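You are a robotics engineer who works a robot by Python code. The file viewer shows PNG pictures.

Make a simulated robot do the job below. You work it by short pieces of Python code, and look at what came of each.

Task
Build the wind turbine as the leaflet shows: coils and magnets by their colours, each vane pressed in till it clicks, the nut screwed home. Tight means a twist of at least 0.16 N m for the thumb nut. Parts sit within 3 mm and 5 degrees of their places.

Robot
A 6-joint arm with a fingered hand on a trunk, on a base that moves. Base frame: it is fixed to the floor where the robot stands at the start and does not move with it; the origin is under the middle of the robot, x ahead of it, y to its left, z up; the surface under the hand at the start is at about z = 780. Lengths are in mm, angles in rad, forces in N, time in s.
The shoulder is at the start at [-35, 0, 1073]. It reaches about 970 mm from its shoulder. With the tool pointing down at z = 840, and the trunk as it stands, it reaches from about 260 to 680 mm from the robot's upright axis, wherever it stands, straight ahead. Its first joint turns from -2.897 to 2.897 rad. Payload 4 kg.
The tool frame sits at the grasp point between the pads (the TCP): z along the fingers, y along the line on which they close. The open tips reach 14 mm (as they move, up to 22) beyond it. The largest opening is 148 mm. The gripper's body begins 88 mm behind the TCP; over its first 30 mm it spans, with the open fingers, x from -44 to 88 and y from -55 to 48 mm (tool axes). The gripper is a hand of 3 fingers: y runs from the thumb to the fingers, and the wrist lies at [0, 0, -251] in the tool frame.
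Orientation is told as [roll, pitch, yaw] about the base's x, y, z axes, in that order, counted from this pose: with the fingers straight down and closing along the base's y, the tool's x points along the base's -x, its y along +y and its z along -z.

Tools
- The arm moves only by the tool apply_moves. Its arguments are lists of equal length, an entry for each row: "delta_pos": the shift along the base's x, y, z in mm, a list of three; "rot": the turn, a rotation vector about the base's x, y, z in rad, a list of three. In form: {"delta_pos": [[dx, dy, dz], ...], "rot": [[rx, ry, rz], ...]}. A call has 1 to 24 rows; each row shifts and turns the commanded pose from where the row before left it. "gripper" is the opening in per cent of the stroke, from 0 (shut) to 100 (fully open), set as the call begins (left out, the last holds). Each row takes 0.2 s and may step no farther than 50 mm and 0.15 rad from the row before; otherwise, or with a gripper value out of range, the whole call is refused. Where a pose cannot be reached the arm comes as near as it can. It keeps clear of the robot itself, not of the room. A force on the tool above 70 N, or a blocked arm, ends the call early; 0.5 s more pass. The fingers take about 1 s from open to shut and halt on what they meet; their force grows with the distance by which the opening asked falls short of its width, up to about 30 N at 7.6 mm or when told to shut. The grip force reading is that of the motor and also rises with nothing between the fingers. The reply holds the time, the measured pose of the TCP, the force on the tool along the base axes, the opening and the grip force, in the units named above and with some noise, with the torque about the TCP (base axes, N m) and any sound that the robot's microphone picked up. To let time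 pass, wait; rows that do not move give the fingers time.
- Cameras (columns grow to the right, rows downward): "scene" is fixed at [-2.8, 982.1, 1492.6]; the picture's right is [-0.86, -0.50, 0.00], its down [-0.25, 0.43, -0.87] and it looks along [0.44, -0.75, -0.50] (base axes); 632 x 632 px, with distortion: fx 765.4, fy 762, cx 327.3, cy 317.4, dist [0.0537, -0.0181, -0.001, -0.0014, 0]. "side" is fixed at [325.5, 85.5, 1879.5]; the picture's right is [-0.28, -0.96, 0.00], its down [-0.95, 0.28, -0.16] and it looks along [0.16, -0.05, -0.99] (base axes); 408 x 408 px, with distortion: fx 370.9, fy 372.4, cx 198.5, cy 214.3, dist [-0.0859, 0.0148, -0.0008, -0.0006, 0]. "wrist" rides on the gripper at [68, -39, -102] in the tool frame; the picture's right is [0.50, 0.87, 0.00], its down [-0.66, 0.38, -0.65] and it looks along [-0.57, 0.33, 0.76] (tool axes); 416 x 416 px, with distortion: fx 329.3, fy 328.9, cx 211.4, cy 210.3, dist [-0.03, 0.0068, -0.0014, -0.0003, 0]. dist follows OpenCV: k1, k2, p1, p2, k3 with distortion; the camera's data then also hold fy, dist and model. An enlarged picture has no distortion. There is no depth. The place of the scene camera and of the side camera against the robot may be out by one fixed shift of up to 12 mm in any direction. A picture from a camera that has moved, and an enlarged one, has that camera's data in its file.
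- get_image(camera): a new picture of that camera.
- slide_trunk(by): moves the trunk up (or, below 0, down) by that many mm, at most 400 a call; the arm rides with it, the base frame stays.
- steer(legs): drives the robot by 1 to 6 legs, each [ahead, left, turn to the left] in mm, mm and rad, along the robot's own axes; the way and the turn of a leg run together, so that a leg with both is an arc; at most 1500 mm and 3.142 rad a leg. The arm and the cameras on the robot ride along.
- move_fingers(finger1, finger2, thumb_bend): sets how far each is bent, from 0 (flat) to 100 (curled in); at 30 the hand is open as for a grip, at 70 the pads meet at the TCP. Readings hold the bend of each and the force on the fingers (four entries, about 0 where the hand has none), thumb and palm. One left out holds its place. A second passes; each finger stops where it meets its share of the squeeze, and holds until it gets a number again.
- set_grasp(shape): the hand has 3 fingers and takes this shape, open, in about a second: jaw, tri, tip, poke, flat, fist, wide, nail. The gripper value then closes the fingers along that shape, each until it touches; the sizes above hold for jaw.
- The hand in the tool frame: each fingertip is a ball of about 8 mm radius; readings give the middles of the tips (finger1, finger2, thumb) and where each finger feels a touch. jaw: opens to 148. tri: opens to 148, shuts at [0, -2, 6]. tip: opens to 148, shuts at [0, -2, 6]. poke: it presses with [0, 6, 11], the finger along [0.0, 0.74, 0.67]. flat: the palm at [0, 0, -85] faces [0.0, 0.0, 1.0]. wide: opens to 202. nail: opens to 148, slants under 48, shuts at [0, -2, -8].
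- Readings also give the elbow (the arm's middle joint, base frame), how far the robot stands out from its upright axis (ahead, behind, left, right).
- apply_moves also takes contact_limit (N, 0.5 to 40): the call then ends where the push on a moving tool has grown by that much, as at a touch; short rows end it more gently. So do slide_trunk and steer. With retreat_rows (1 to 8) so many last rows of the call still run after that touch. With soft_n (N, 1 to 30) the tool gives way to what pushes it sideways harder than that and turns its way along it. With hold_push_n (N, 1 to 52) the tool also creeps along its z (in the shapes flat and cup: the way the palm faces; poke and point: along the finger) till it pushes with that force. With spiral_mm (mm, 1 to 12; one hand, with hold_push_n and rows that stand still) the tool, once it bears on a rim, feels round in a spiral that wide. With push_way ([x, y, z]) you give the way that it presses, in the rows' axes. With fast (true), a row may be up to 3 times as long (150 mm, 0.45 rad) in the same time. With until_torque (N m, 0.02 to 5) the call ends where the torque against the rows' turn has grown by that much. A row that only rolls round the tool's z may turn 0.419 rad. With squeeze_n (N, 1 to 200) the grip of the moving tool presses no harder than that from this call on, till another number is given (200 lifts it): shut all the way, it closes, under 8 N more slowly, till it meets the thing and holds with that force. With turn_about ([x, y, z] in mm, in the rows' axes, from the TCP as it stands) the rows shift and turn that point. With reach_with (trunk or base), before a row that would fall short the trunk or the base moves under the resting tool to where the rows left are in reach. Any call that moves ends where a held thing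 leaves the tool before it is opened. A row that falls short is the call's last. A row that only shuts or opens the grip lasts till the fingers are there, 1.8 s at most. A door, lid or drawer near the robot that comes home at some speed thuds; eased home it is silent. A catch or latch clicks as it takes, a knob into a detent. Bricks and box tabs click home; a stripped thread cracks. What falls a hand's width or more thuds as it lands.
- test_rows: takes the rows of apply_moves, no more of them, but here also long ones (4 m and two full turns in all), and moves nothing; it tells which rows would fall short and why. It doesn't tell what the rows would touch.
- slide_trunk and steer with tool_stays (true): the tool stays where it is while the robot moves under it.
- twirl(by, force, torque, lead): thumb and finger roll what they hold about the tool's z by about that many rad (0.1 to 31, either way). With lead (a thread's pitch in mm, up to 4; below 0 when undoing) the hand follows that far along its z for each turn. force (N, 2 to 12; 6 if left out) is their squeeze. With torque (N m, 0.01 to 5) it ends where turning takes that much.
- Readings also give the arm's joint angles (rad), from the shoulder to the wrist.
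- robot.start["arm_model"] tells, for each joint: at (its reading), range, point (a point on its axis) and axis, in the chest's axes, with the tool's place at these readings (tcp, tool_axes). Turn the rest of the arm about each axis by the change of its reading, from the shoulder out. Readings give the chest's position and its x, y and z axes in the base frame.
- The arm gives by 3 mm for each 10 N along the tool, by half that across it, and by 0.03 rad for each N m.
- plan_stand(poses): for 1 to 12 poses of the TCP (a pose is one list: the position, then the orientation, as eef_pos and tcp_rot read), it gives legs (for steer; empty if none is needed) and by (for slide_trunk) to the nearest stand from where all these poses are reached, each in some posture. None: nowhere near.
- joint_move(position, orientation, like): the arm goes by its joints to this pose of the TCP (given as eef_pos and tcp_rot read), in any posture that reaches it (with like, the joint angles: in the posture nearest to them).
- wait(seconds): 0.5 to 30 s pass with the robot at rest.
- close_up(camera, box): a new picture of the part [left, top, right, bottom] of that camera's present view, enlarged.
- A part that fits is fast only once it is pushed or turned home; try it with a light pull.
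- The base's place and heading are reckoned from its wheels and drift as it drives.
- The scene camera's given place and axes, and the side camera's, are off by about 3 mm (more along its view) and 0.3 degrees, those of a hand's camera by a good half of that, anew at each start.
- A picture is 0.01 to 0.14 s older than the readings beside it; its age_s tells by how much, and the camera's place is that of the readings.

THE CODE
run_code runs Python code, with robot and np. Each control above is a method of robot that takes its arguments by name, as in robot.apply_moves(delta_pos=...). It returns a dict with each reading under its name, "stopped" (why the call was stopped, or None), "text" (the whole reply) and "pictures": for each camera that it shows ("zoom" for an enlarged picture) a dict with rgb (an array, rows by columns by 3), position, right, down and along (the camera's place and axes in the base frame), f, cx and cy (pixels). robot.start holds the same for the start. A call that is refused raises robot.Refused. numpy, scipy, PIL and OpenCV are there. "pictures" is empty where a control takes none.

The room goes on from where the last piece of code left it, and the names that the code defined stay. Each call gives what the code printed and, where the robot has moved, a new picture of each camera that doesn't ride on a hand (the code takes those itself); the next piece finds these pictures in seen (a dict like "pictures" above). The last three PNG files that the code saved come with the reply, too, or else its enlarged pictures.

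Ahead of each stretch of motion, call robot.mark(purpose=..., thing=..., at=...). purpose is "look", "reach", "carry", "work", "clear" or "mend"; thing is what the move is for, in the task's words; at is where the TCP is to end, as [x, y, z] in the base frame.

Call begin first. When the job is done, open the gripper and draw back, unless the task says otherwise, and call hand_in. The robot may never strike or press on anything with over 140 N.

Request:
begin()

```text
The code runs in /workdir/runs/start0.
time_s: 0.0
eef_pos: [341.5, -49.3, 1113.6]
tcp_rot: [-0.002, -0.001, 0.001]
wrist_force: [0.2, 0.7, -1.0]
torque: [0.01, -0.02, 0.0]
gripper_width: 147.9
gripper_force: 0.1
shape: jaw
bend: [30.0, 30.0, 30.0]
finger forces: [0.0, 0.0, 0.0, 0.0, 0.0, 0.0]
fingertips: [[71.0, 40.7, 5.7], [-71.8, 40.9, 6.3], [0.6, -82.3, 5.7]]
joint angles: [0.154, -0.157, 0.0, 1.908, 0.028, 1.223, -1.731]
elbow: [10.2, 1.4, 1448.2]
trunk travel left (down, up): [-225.0, 92.0]
robot x, y, heading: [0.9, 0.5, 0.001]
stands out: [425.0, 302.0, 354.0, 260.0]
chest position: [-64.0, -0.6, 1077.3]
chest axes: [[0.9857, 0.0, -0.1686], [0.0, 1.0, 0.0], [0.1686, 0.0, 0.9857]]
at 0 s; pictures: scene, side
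```

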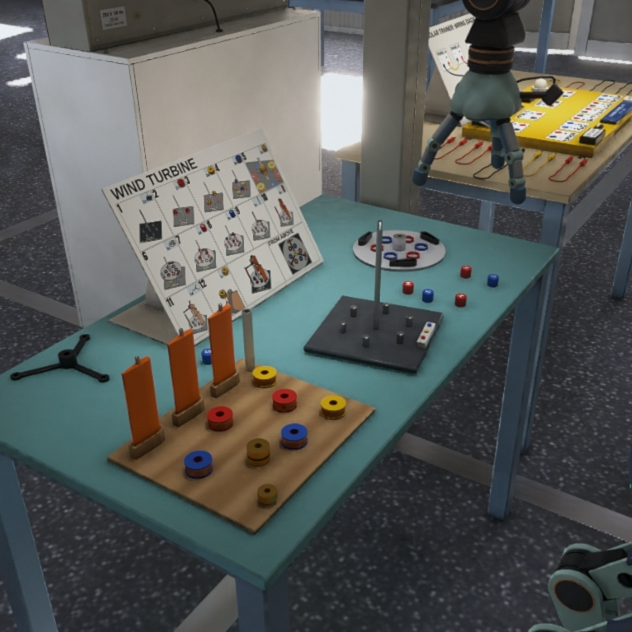

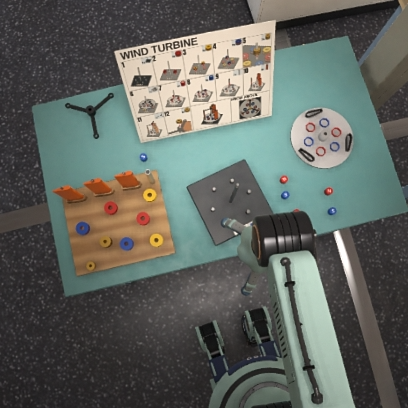

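```python
from PIL import Image
import cv2
print(robot.start.keys())
print(robot.start['arm_model'])
def zoom(cam, box, name):
    r = robot.close_up(camera=cam, box=box)
    p = r['pictures']['zoom']
    Image.fromarray(p['rgb']).save(name)
    return p
z1 = zoom('scene',[95,115,335,355],'z1.png')
print({k:v for k,v in z1.items() if k!='rgb'}, z1['rgb'].shape)
z2 = zoom('side',[110,0,285,175],'z2.png')
```

```text
dict_keys(['stopped', 'text', 'time_s', 'eef_pos', 'tcp_rot', 'wrist_force', 'torque', 'gripper_width', 'gripper_force', 'shape', 'bend', 'finger forces', 'fingertips', 'joint angles', 'elbow', 'trunk travel left (down, up)', 'robot x, y, heading', 'stands out', 'chest position', 'chest axes', 'pictures', 'arm_model'])
{'at': [0.15394, -0.15673, 0.0, 1.90712, 0.0274, 1.22365, -1.73189], 'range': [[-2.86234, 2.86234], [-1.46608, 2.05949], [0.0, 0.0], [0.03491, 2.56563], [-2.86234, 2.86234], [-2.00713, 2.00713], [-3.00197, 3.00197]], 'point': [[30.0, 0.0, -167.5], [30.0, 0.0, 0.0], [12.7, 2.7, 110.9], [9.4, 3.2, 375.7], [123.6, -14.5, 393.4], [352.1, -50.0, 351.4], [363.9, -50.0, 282.4]], 'axis': [[0.0, 0.0, -1.0], [0.1534, 0.9882, 0.0], [0.0, 0.0, 0.0], [0.1534, 0.9882, 0.0], [0.9723, -0.1509, -0.1788], [0.1582, 0.987, 0.027], [0.1687, -0.0001, -0.9857]], 'slides': [False, False, False, False, False, False, False], 'tcp': [394.4, -50.0, 104.3], 'tool_axes': [[-0.9857, 0.0, -0.1687], [0.0, 1.0, -0.0001], [0.1687, -0.0001, -0.9857]]}
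{'position': array([  -2.8,  982.1, 1492.6]), 'right': array([-0.8632, -0.5049,  0.    ]), 'down': array([-0.2525,  0.4317, -0.866 ]), 'along': array([ 0.4372, -0.7475, -0.5001]), 'f': 2013.8, 'cx': 609.5, 'cy': 532.5, 'age_s': 0.02} (632, 632, 3)
at 0 s; pictures: z1.png, z2.png
```

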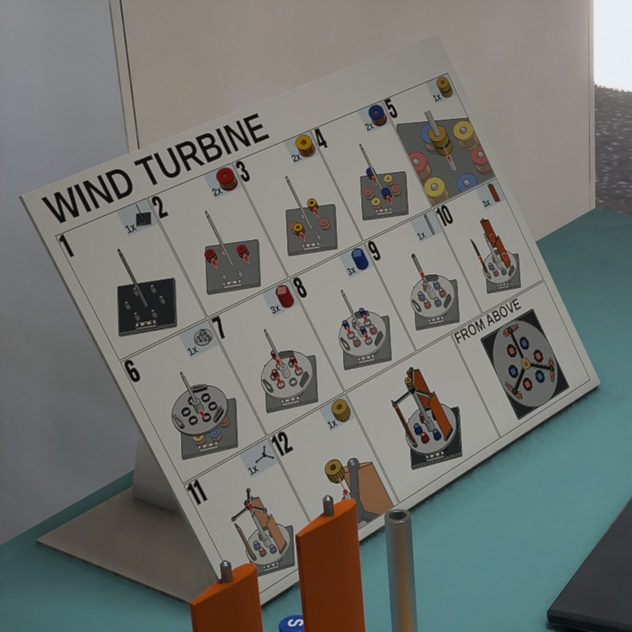

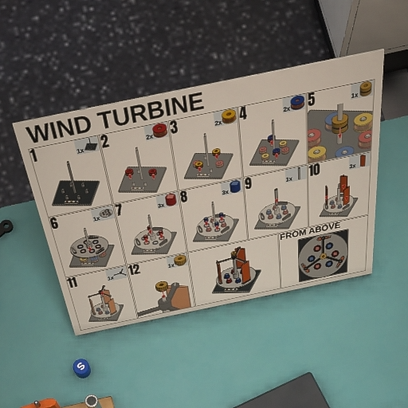

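```python
def zs(cam, box, name, scale=1.5):
    r = robot.close_up(camera=cam, box=box)
    p = r['pictures']['zoom']
    im=Image.fromarray(p['rgb'])
    if scale!=1: im=im.resize((int(im.width*scale),int(im.height*scale)),Image.BICUBIC)
    im.save(name)
    return p
zs('scene',[120,165,220,265],'a.png')
zs('scene',[195,135,295,235],'b.png')
zs('scene',[150,215,250,315],'c.png')
```

```text
at 0 s; pictures: a.png, b.png, c.png
```

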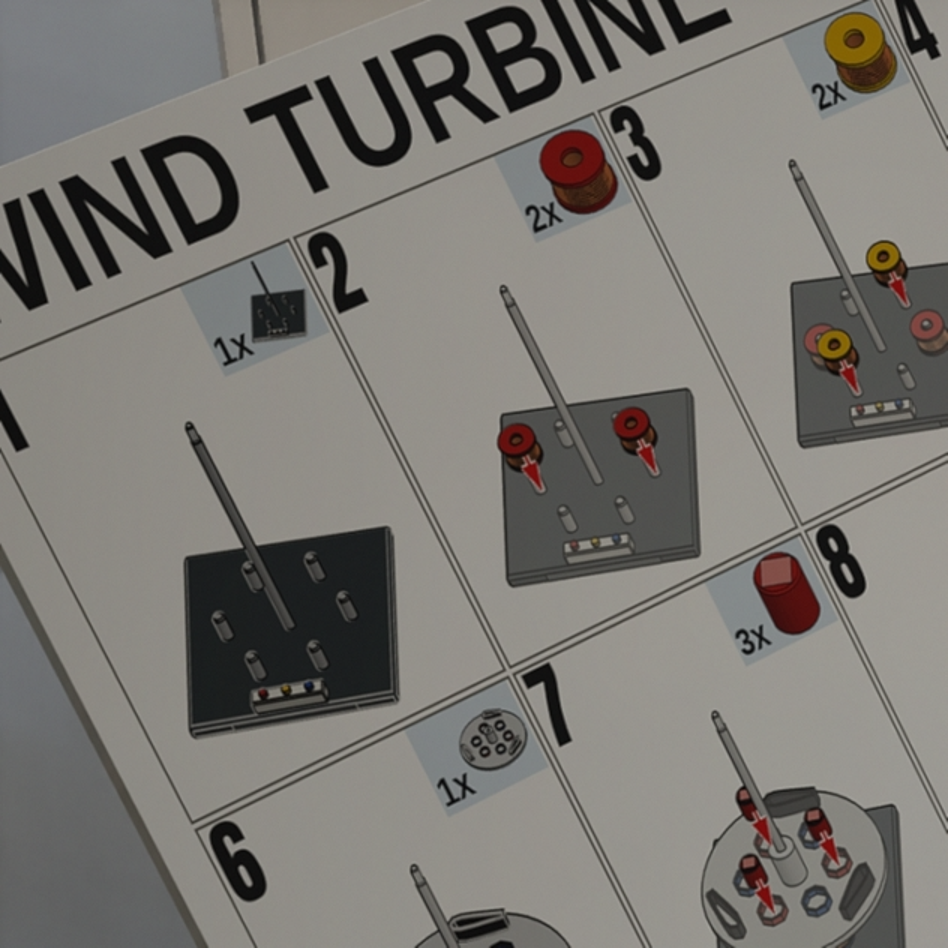

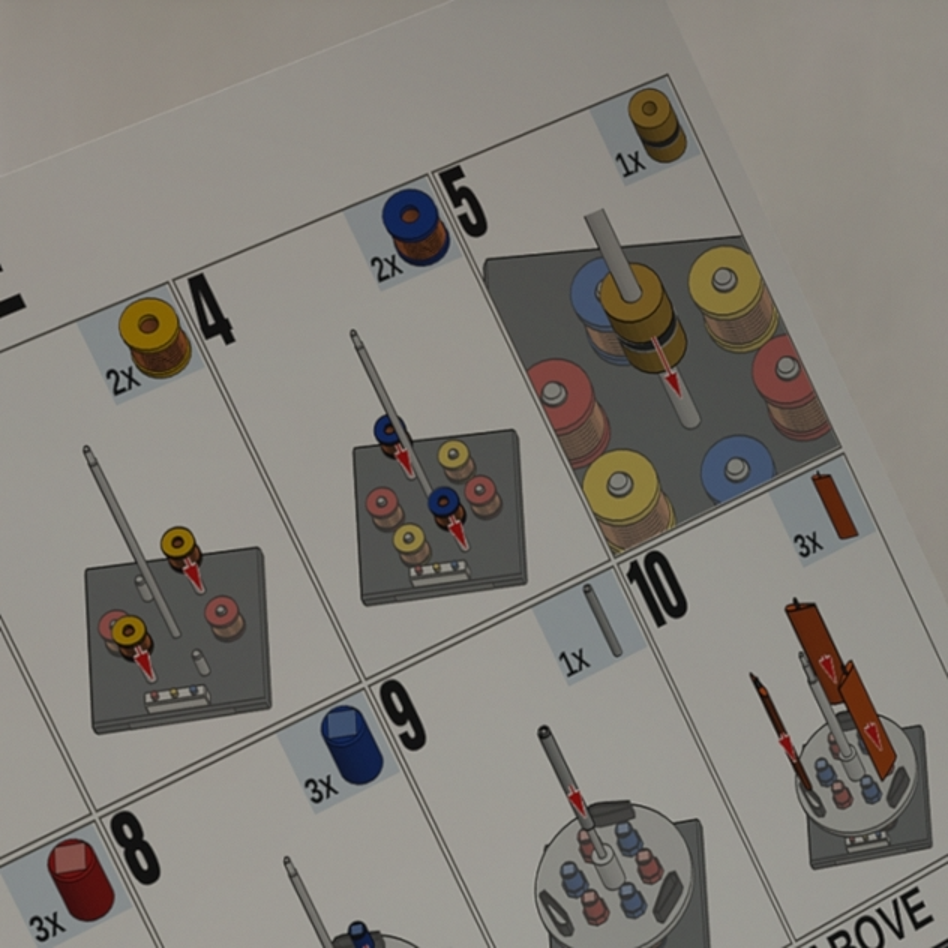

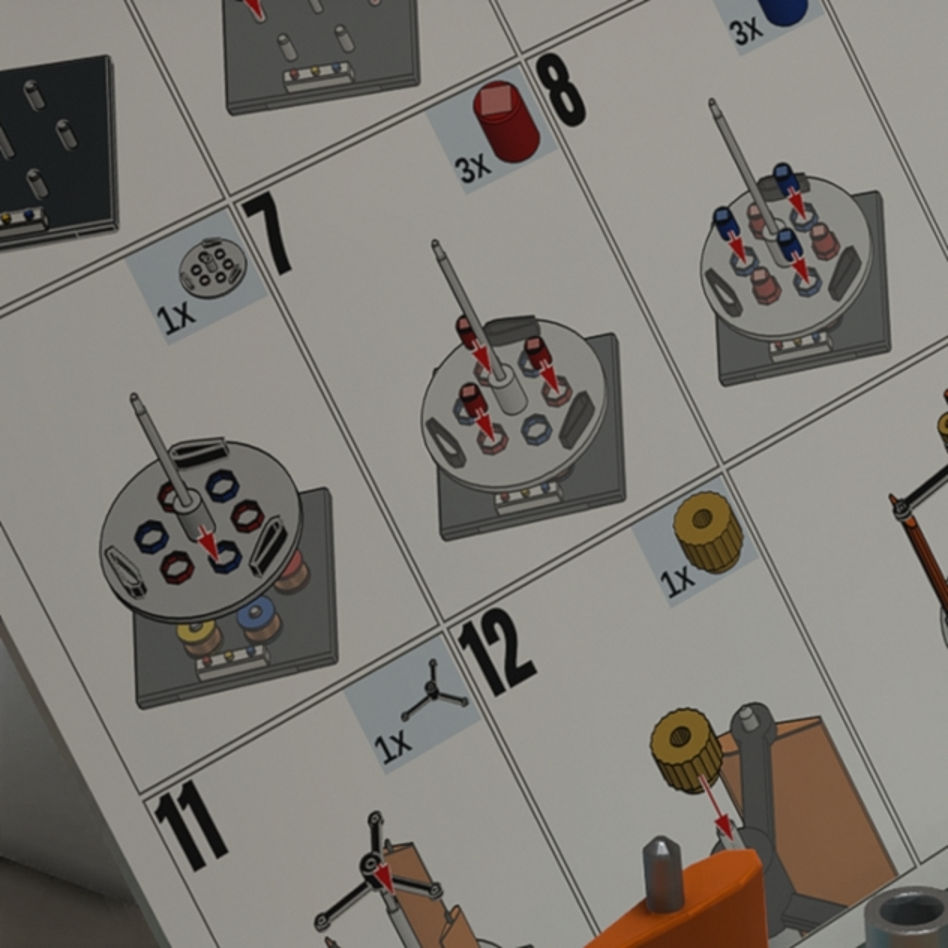

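```python
zs('scene',[225,190,325,290],'a.png')
zs('scene',[170,250,280,350],'b.png')
zs('scene',[255,215,325,285],'c.png')
```

```text
at 0 s; pictures: a.png, b.png, c.png
```

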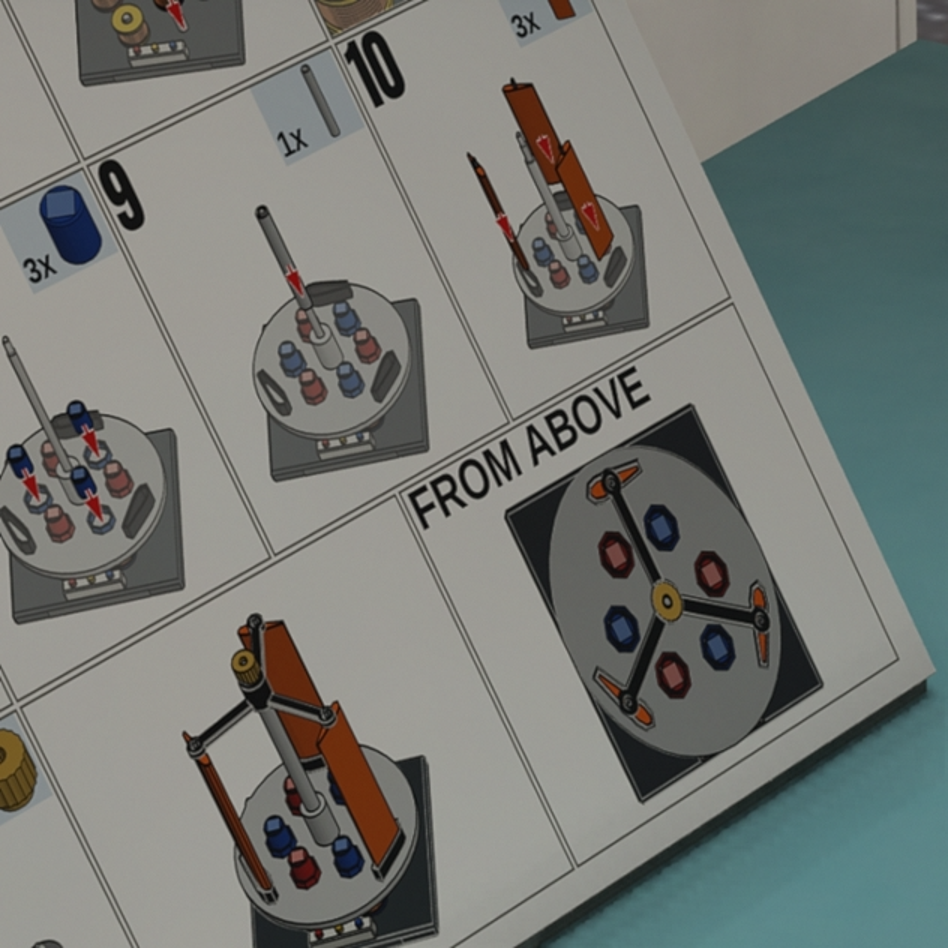

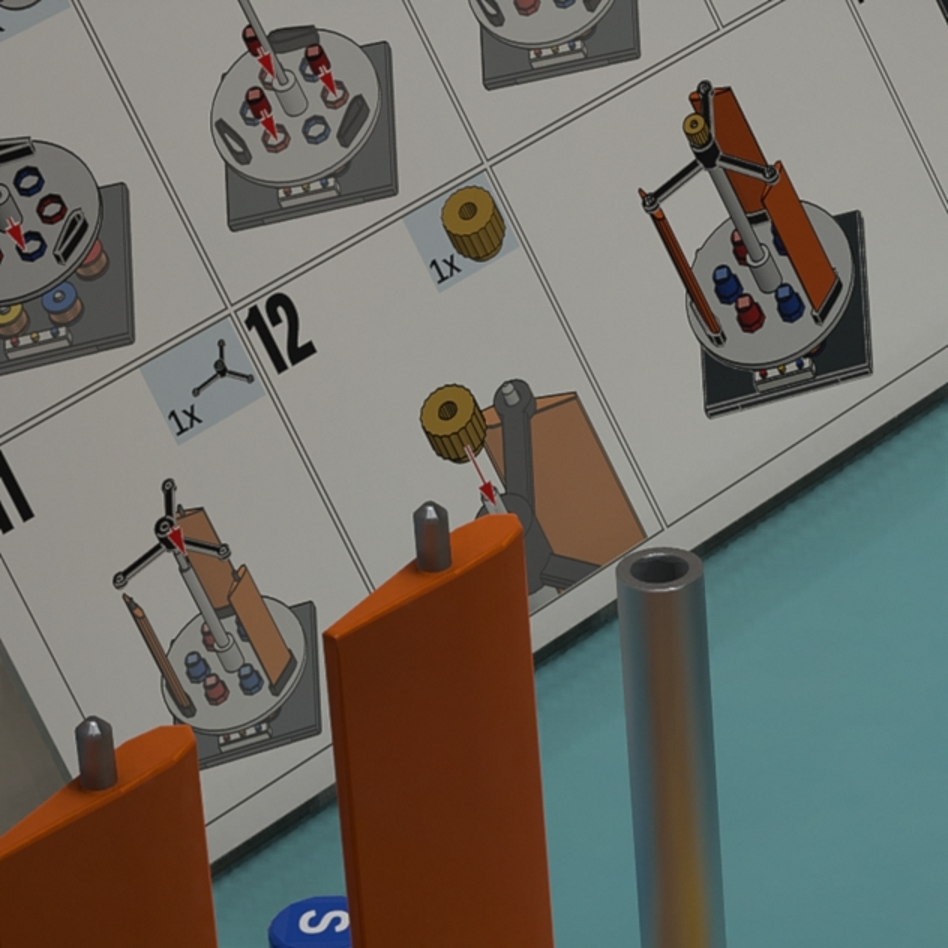

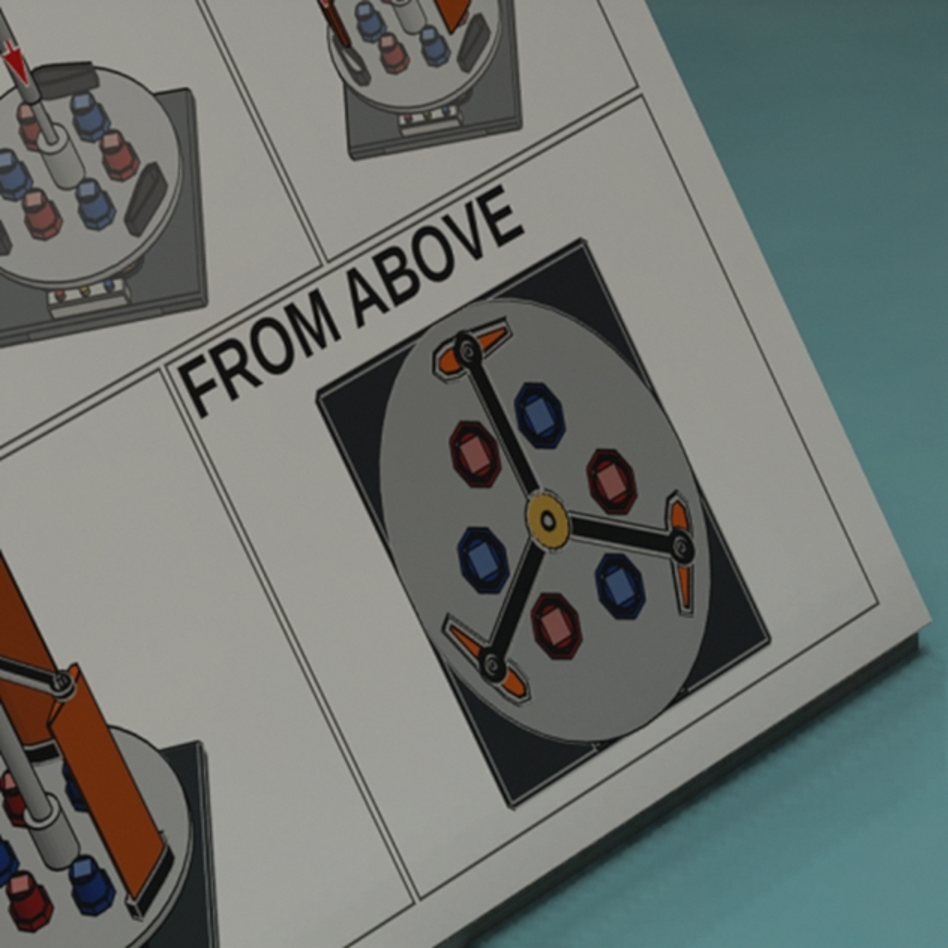

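```python
S1=zs('scene',[290,210,460,380],'a.png')
S2=zs('scene',[340,190,510,320],'b.png')
S3=zs('scene',[170,340,380,540],'c.png')
```

```text
at 0 s; pictures: a.png, b.png, c.png
```

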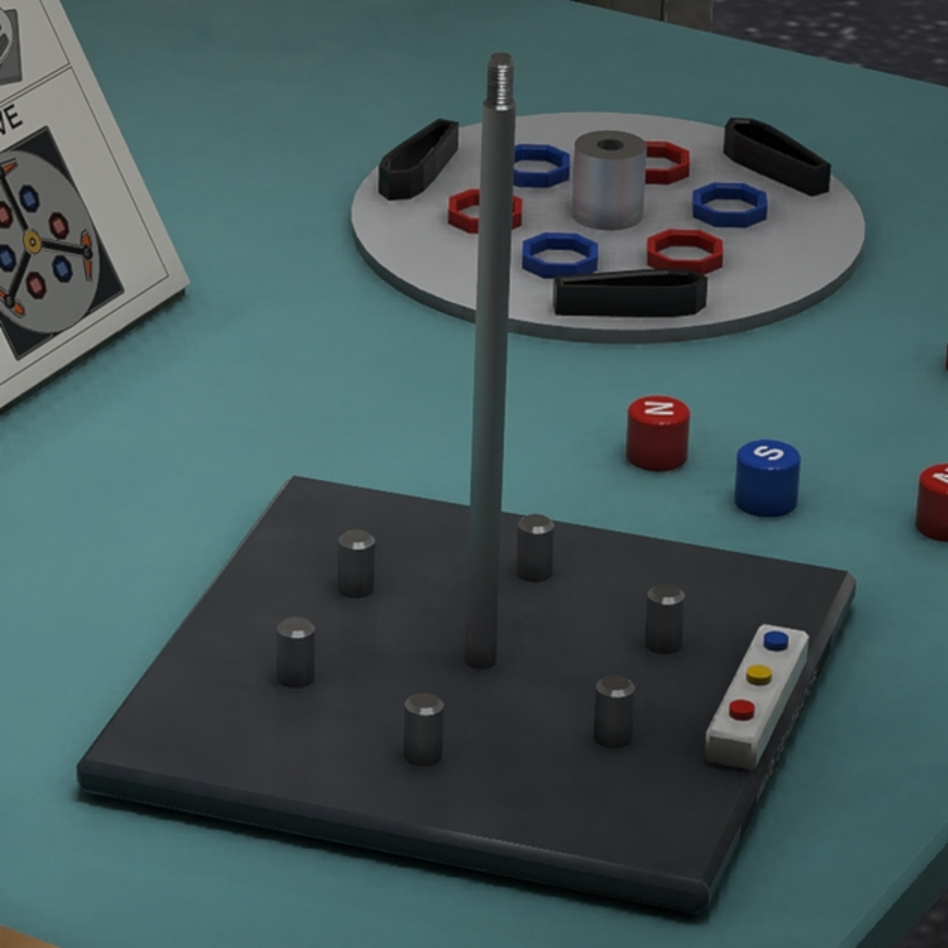

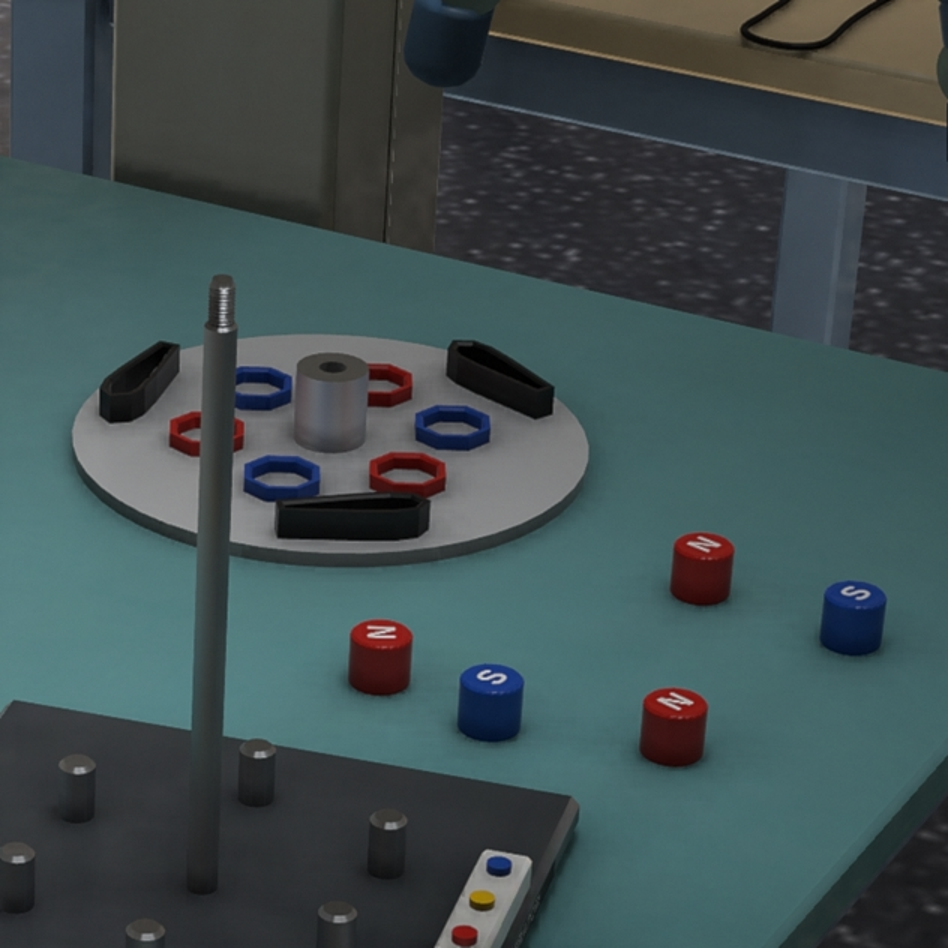

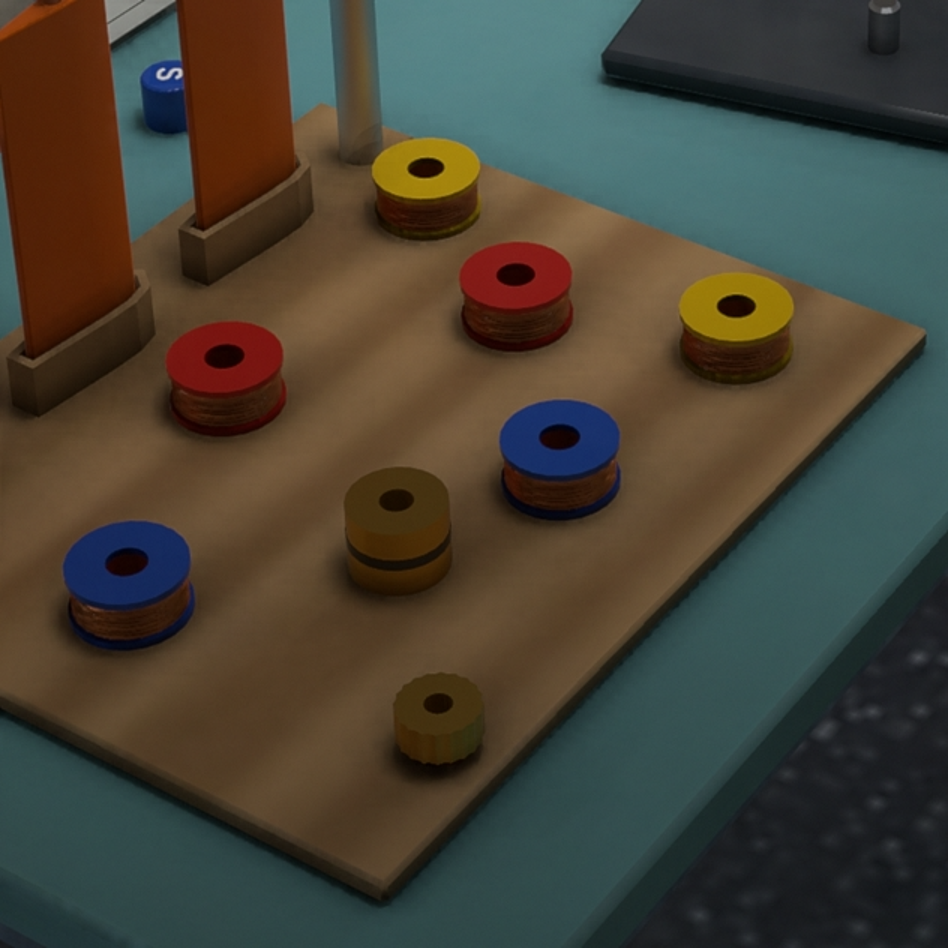

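```python
T1=zs('side',[180,150,285,255],'a.png',2.3)
T2=zs('side',[265,100,365,225],'b.png',2.3)
T3=zs('side',[45,145,185,285],'c.png',2.3)
```

```text
at 0 s; pictures: a.png, b.png, c.png
```

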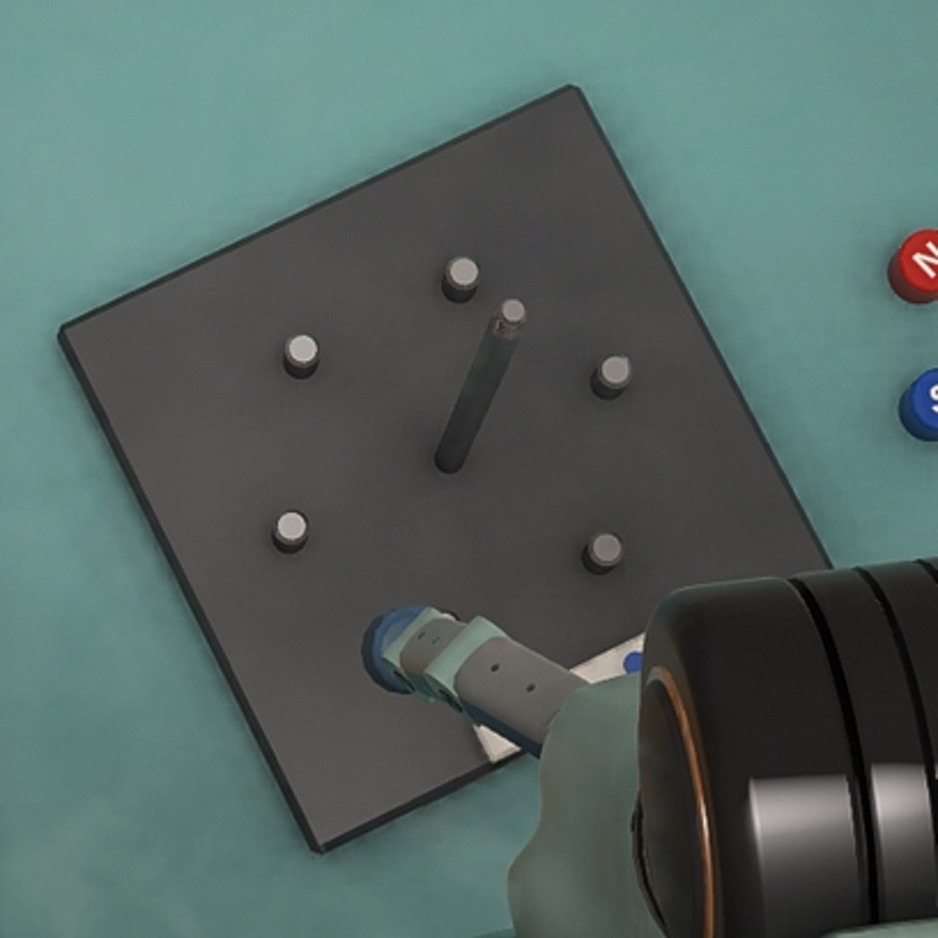

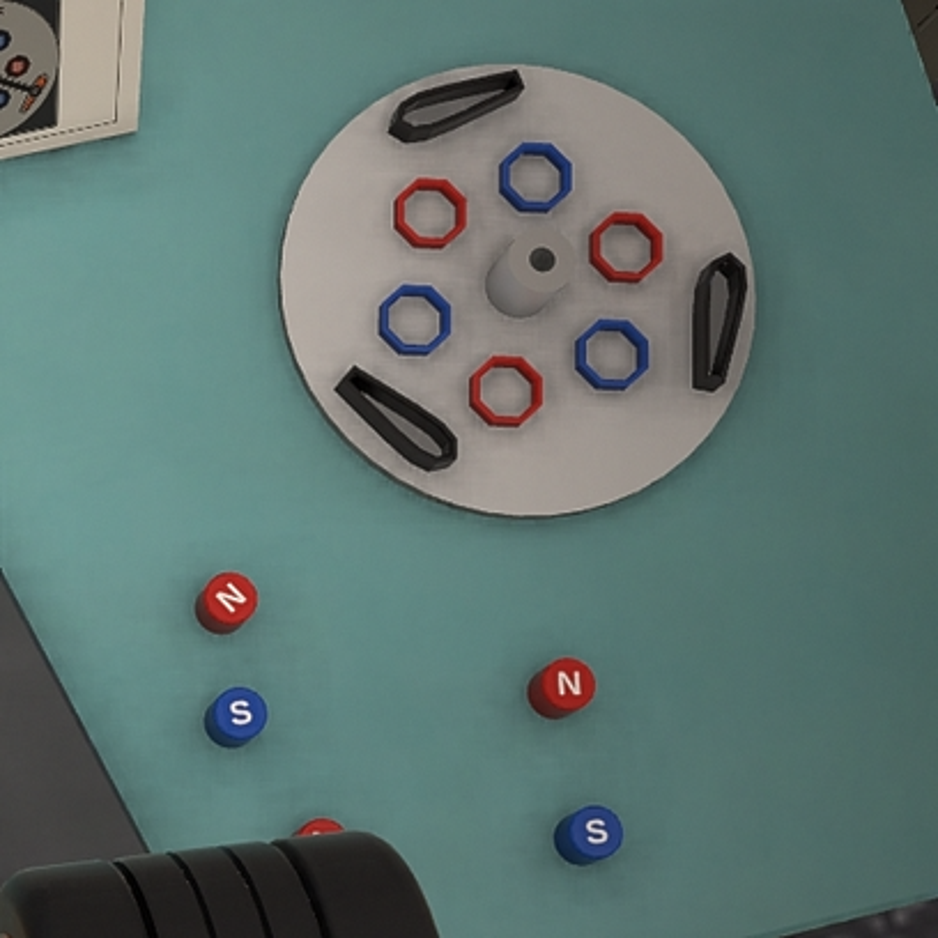

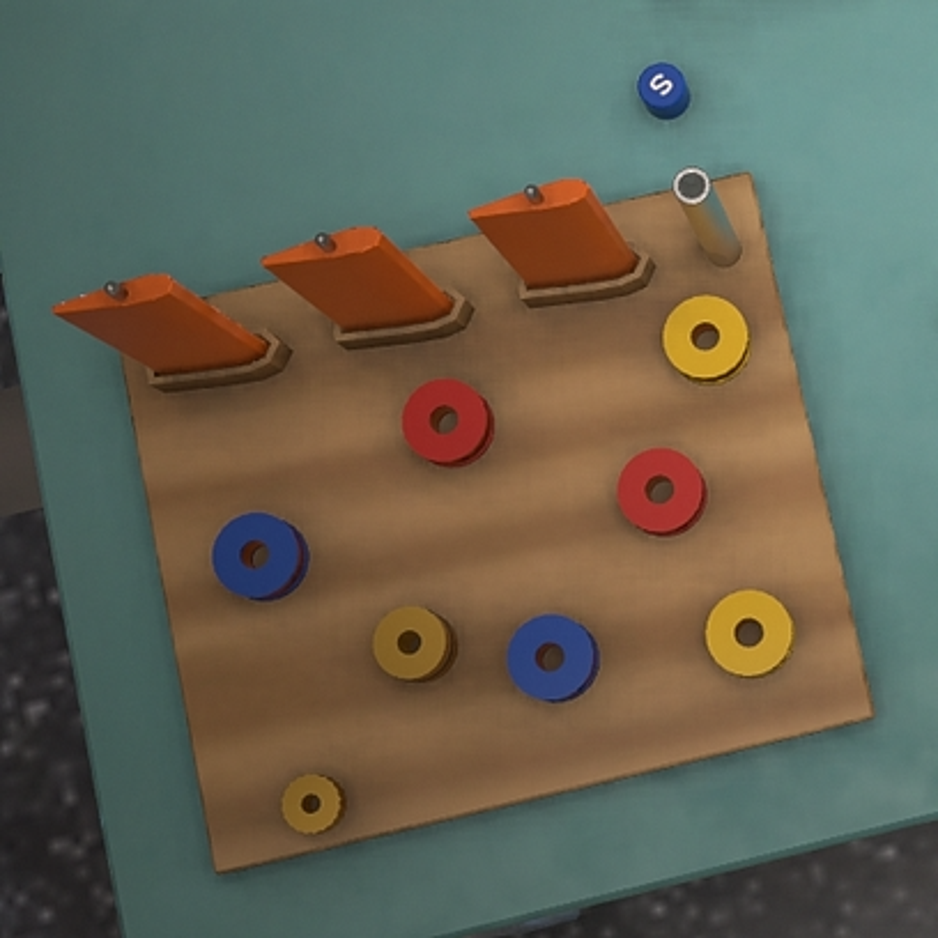

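```python
np.set_printoptions(precision=2,suppress=True,linewidth=150)
def ray(p,u,v,s=1.0):
    # u,v in the scaled picture
    u=(u+0.5)/s-0.5; v=(v+0.5)/s-0.5
    if 'dist' in p and p['dist'] is not None and np.any(np.array(p['dist'])!=0):
        K=np.array([[p['f'],0,p['cx']],[0,p.get('fy',p['f']),p['cy']],[0,0,1.]])
        x,y=cv2.undistortPoints(np.array([[[u,v]]],float),K,np.array(p['dist'],float))[0,0]
    else:
        x=(u-p['cx'])/p['f']; y=(v-p['cy'])/p.get('fy',p['f'])
    d=np.array(p['along'])+x*np.array(p['right'])+y*np.array(p['down'])
    return np.array(p['position'],float), d/np.linalg.norm(d)
def atz(r,z):
    o,d=r; return o+d*(z-o[2])/d[2]
def tri(*rs):
    A=np.zeros((3,3));b=np.zeros(3)
    for o,d in rs:
        M=np.eye(3)-np.outer(d,d);A+=M;b+=M@o
    X=np.linalg.solve(A,b)
    e=[np.linalg.norm(np.cross(X-o,d)) for o,d in rs]
    return X,np.round(e,2)
def proj(p,X,s=1.0):
    X=np.array(X,float)-np.array(p['position'])
    z=X@np.array(p['along']); x=X@np.array(p['right'])/z; y=X@np.array(p['down'])/z
    if 'dist' in p and p['dist'] is not None:
        k1,k2,p1,p2,k3=p['dist']; r2=x*x+y*y; k=1+k1*r2+k2*r2*r2+k3*r2**3
        x,y=x*k+2*p1*x*y+p2*(r2+2*x*x), y*k+p1*(r2+2*y*y)+2*p2*x*y
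    u=p['f']*x+p['cx']; v=p.get('fy',p['f'])*y+p['cy']
    return np.array([(u+0.5)*s-0.5,(v+0.5)*s-0.5])
pts={'shaft top':(S1,(501,58),T1,(513,312)),
'shaft foot':(S1,(481,661),T1,(449,460)),
'pegA':(S1,(296,624),T1,(302,349)),
'pegB':(S1,(356,537),T1,(463,271)),
'pegC':(S1,(536,521),T1,(615,370)),
'pegD':(S1,(666,591),T1,(605,547)),
'pegF':(S1,(424,700),T1,(291,526)),
'hub top':(S2,(333,367),T2,(542,259)),
'N1':(S2,(381,632),T2,(231,598)),
'S1':(S2,(491,677),T2,(240,712)),
'N2':(S2,(704,544),T2,(568,683)),
'S2':(S2,(855,593),T2,(595,831)),
'Y1':(S3,(426,167),T3,(705,336)),
'Y2':(S3,(736,305),T3,(749,632)),
'R1':(S3,(516,274),T3,(659,489)),
'R2':(S3,(224,356),T3,(444,420)),
'B1':(S3,(560,436),T3,(550,656)),
'B2':(S3,(127,562),T3,(254,554)),
'brg':(S3,(396,500),T3,(409,642)),
'nut':(S3,(438,703),T3,(310,803)),
'board c1':(S3,(925,330),T3,(873,716)),
'board c2':(S3,(385,890),T3,(218,872)),
}
P={}
for k,(a,ua,b,ub) in pts.items():
    X,e=tri(ray(a,*ua,1.5),ray(b,*ub,2.3)); P[k]=X; print(k,X,e)
print({k:v for k,v in robot.start['pictures']['scene'].items() if k!='rgb'})
S4=zs('scene',[100,290,270,470],'a.png')
S5=zs('scene',[0,305,125,415],'b.png')
S6=zs('scene',[400,30,580,210],'c.png')
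```

```text
shaft top [ 508.95  -66.12 1004.26] [1.71 1.71]
shaft foot [508.87 -66.54 797.49] [1.25 1.25]
pegA [555.1  -28.13 816.84] [1.29 1.29]
pegB [565.64 -87.07 816.77] [1.4 1.4]
pegC [ 519.23 -125.19  817.53] [1.44 1.44]
pegD [ 463.12 -104.21  817.88] [1. 1.]
pegF [498.96  -7.6  817.01] [1.15 1.15]
hub top [ 624.9  -402.93  821.65] [2.16 2.16]
N1 [ 528.17 -241.1   804.87] [1.83 1.83]
S1 [ 481.89 -229.68  804.89] [1.46 1.46]
N2 [ 455.84 -359.9   806.56] [1.46 1.46]
S2 [ 395.46 -349.89  806.64] [1.25 1.25]
Y1 [593.37 158.84 807.22] [0.85 0.85]
Y2 [458.71 174.74 807.6 ] [0.49 0.49]
R1 [531.55 196.44 807.15] [0.47 0.47]
R2 [589.3  281.04 806.01] [0.78 0.78]
B1 [472.94 261.56 806.7 ] [0.19 0.19]
B2 [553.88 376.5  805.32] [0.13 0.13]
brg [495.6  318.52 812.06] [0.27 0.27]
nut [440.21 378.62 803.94] [0.16 0.16]
board c1 [409.22 133.09 789.16] [0.44 0.44]
board c2 [424.06 430.09 784.26] [0.41 0.41]
{'position': array([  -2.8,  982.1, 1492.6]), 'right': array([-0.86, -0.5 ,  0.  ]), 'down': array([-0.25,  0.43, -0.87]), 'along': array([ 0.44, -0.75, -0.5 ]), 'f': 765.4, 'cx': 327.3, 'cy': 317.4, 'fy': 762.0, 'dist': array([ 0.05, -0.02, -0.  , -0.  ,  0.  ]), 'model': 'radial', 'age_s': 0.02}
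at 0 s; pictures: a.png, b.png, c.png
```

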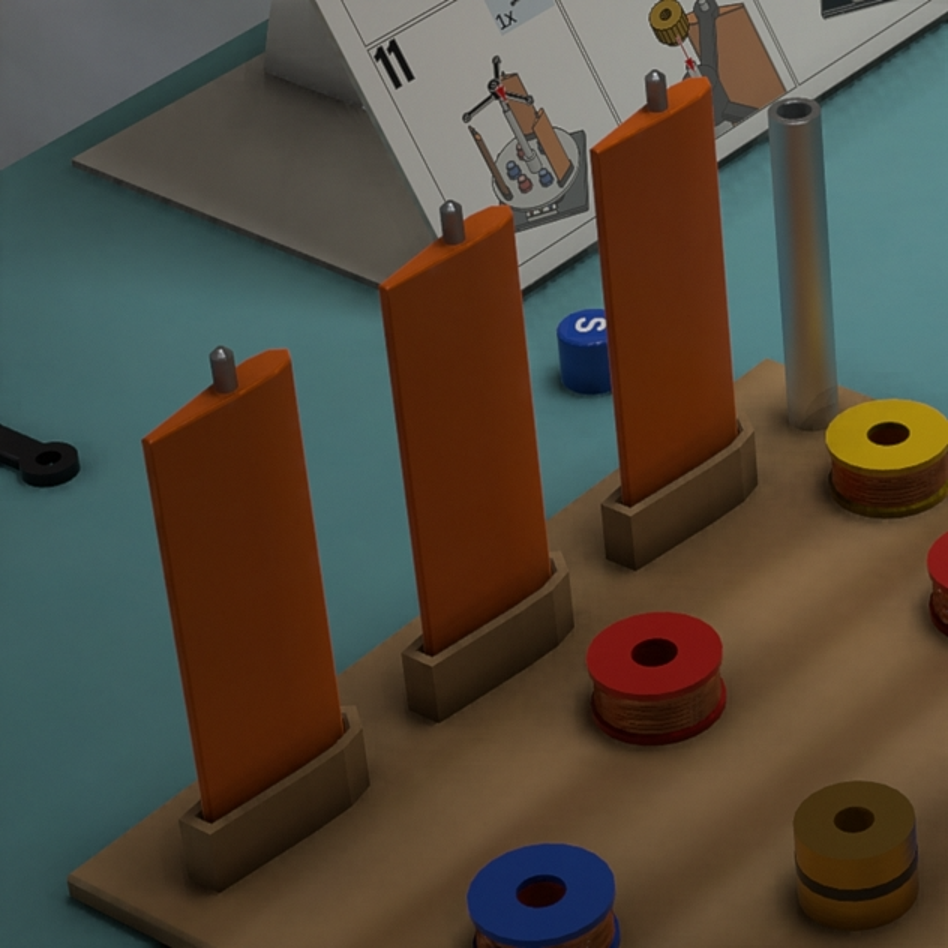

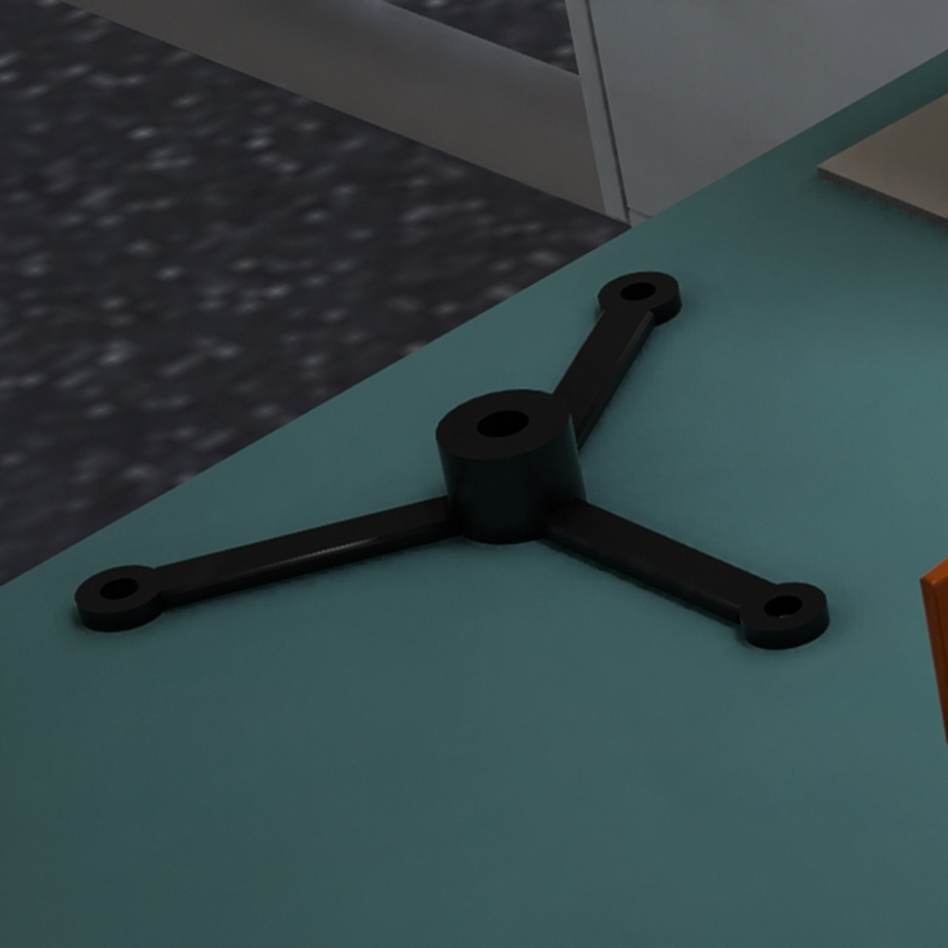

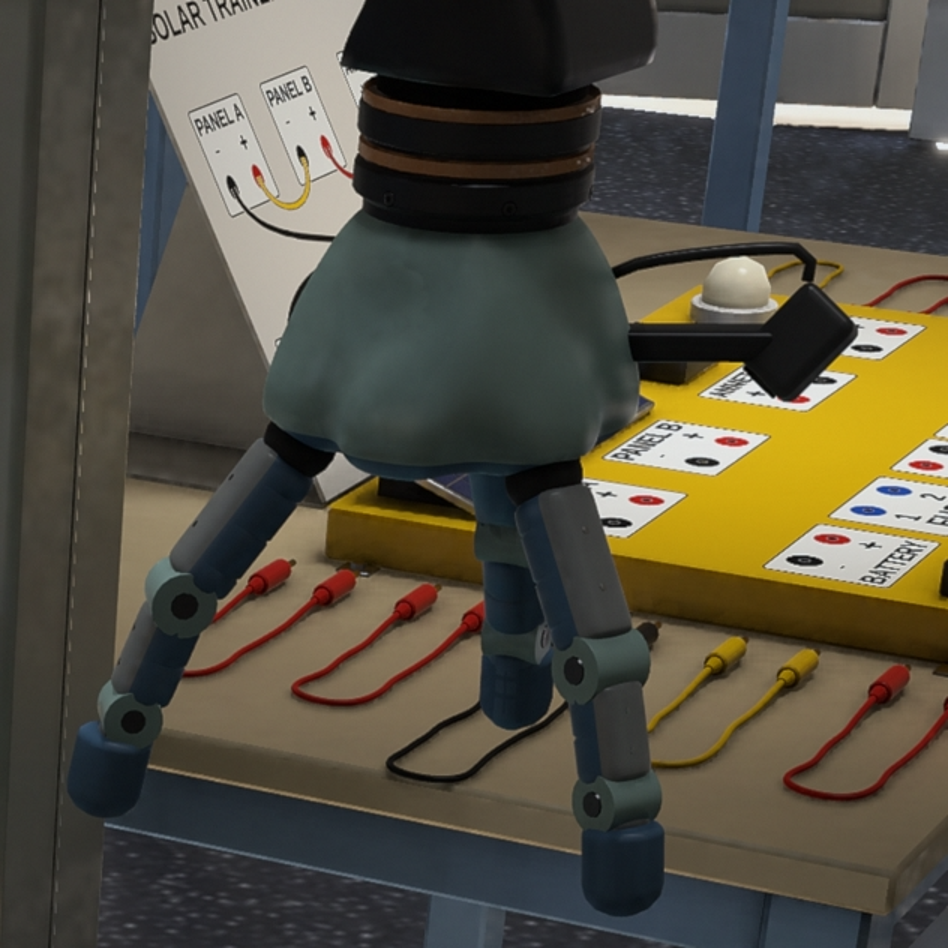

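```python
r=robot.get_image(camera='wrist')
W0=r['pictures']['wrist']
print({k:v for k,v in W0.items() if k!='rgb'})
Image.fromarray(W0['rgb']).resize((936,936),Image.BICUBIC).save('a.png')
T4=zs('side',[55,80,125,150],'b.png',2.3)
T5=zs('side',[210,200,330,320],'c.png',2.3)
```

```text
{'position': array([ 274. ,  -88.4, 1216.7]), 'right': array([-0.5 ,  0.87, -0.  ]), 'down': array([0.66, 0.38, 0.65]), 'along': array([ 0.57,  0.33, -0.76]), 'f': 329.3, 'cx': 211.4, 'cy': 210.3, 'fy': 328.9, 'dist': array([-0.03,  0.01, -0.  , -0.  ,  0.  ]), 'model': 'radial', 'age_s': 0.037}
at 0 s; pictures: a.png, b.png, c.png
```

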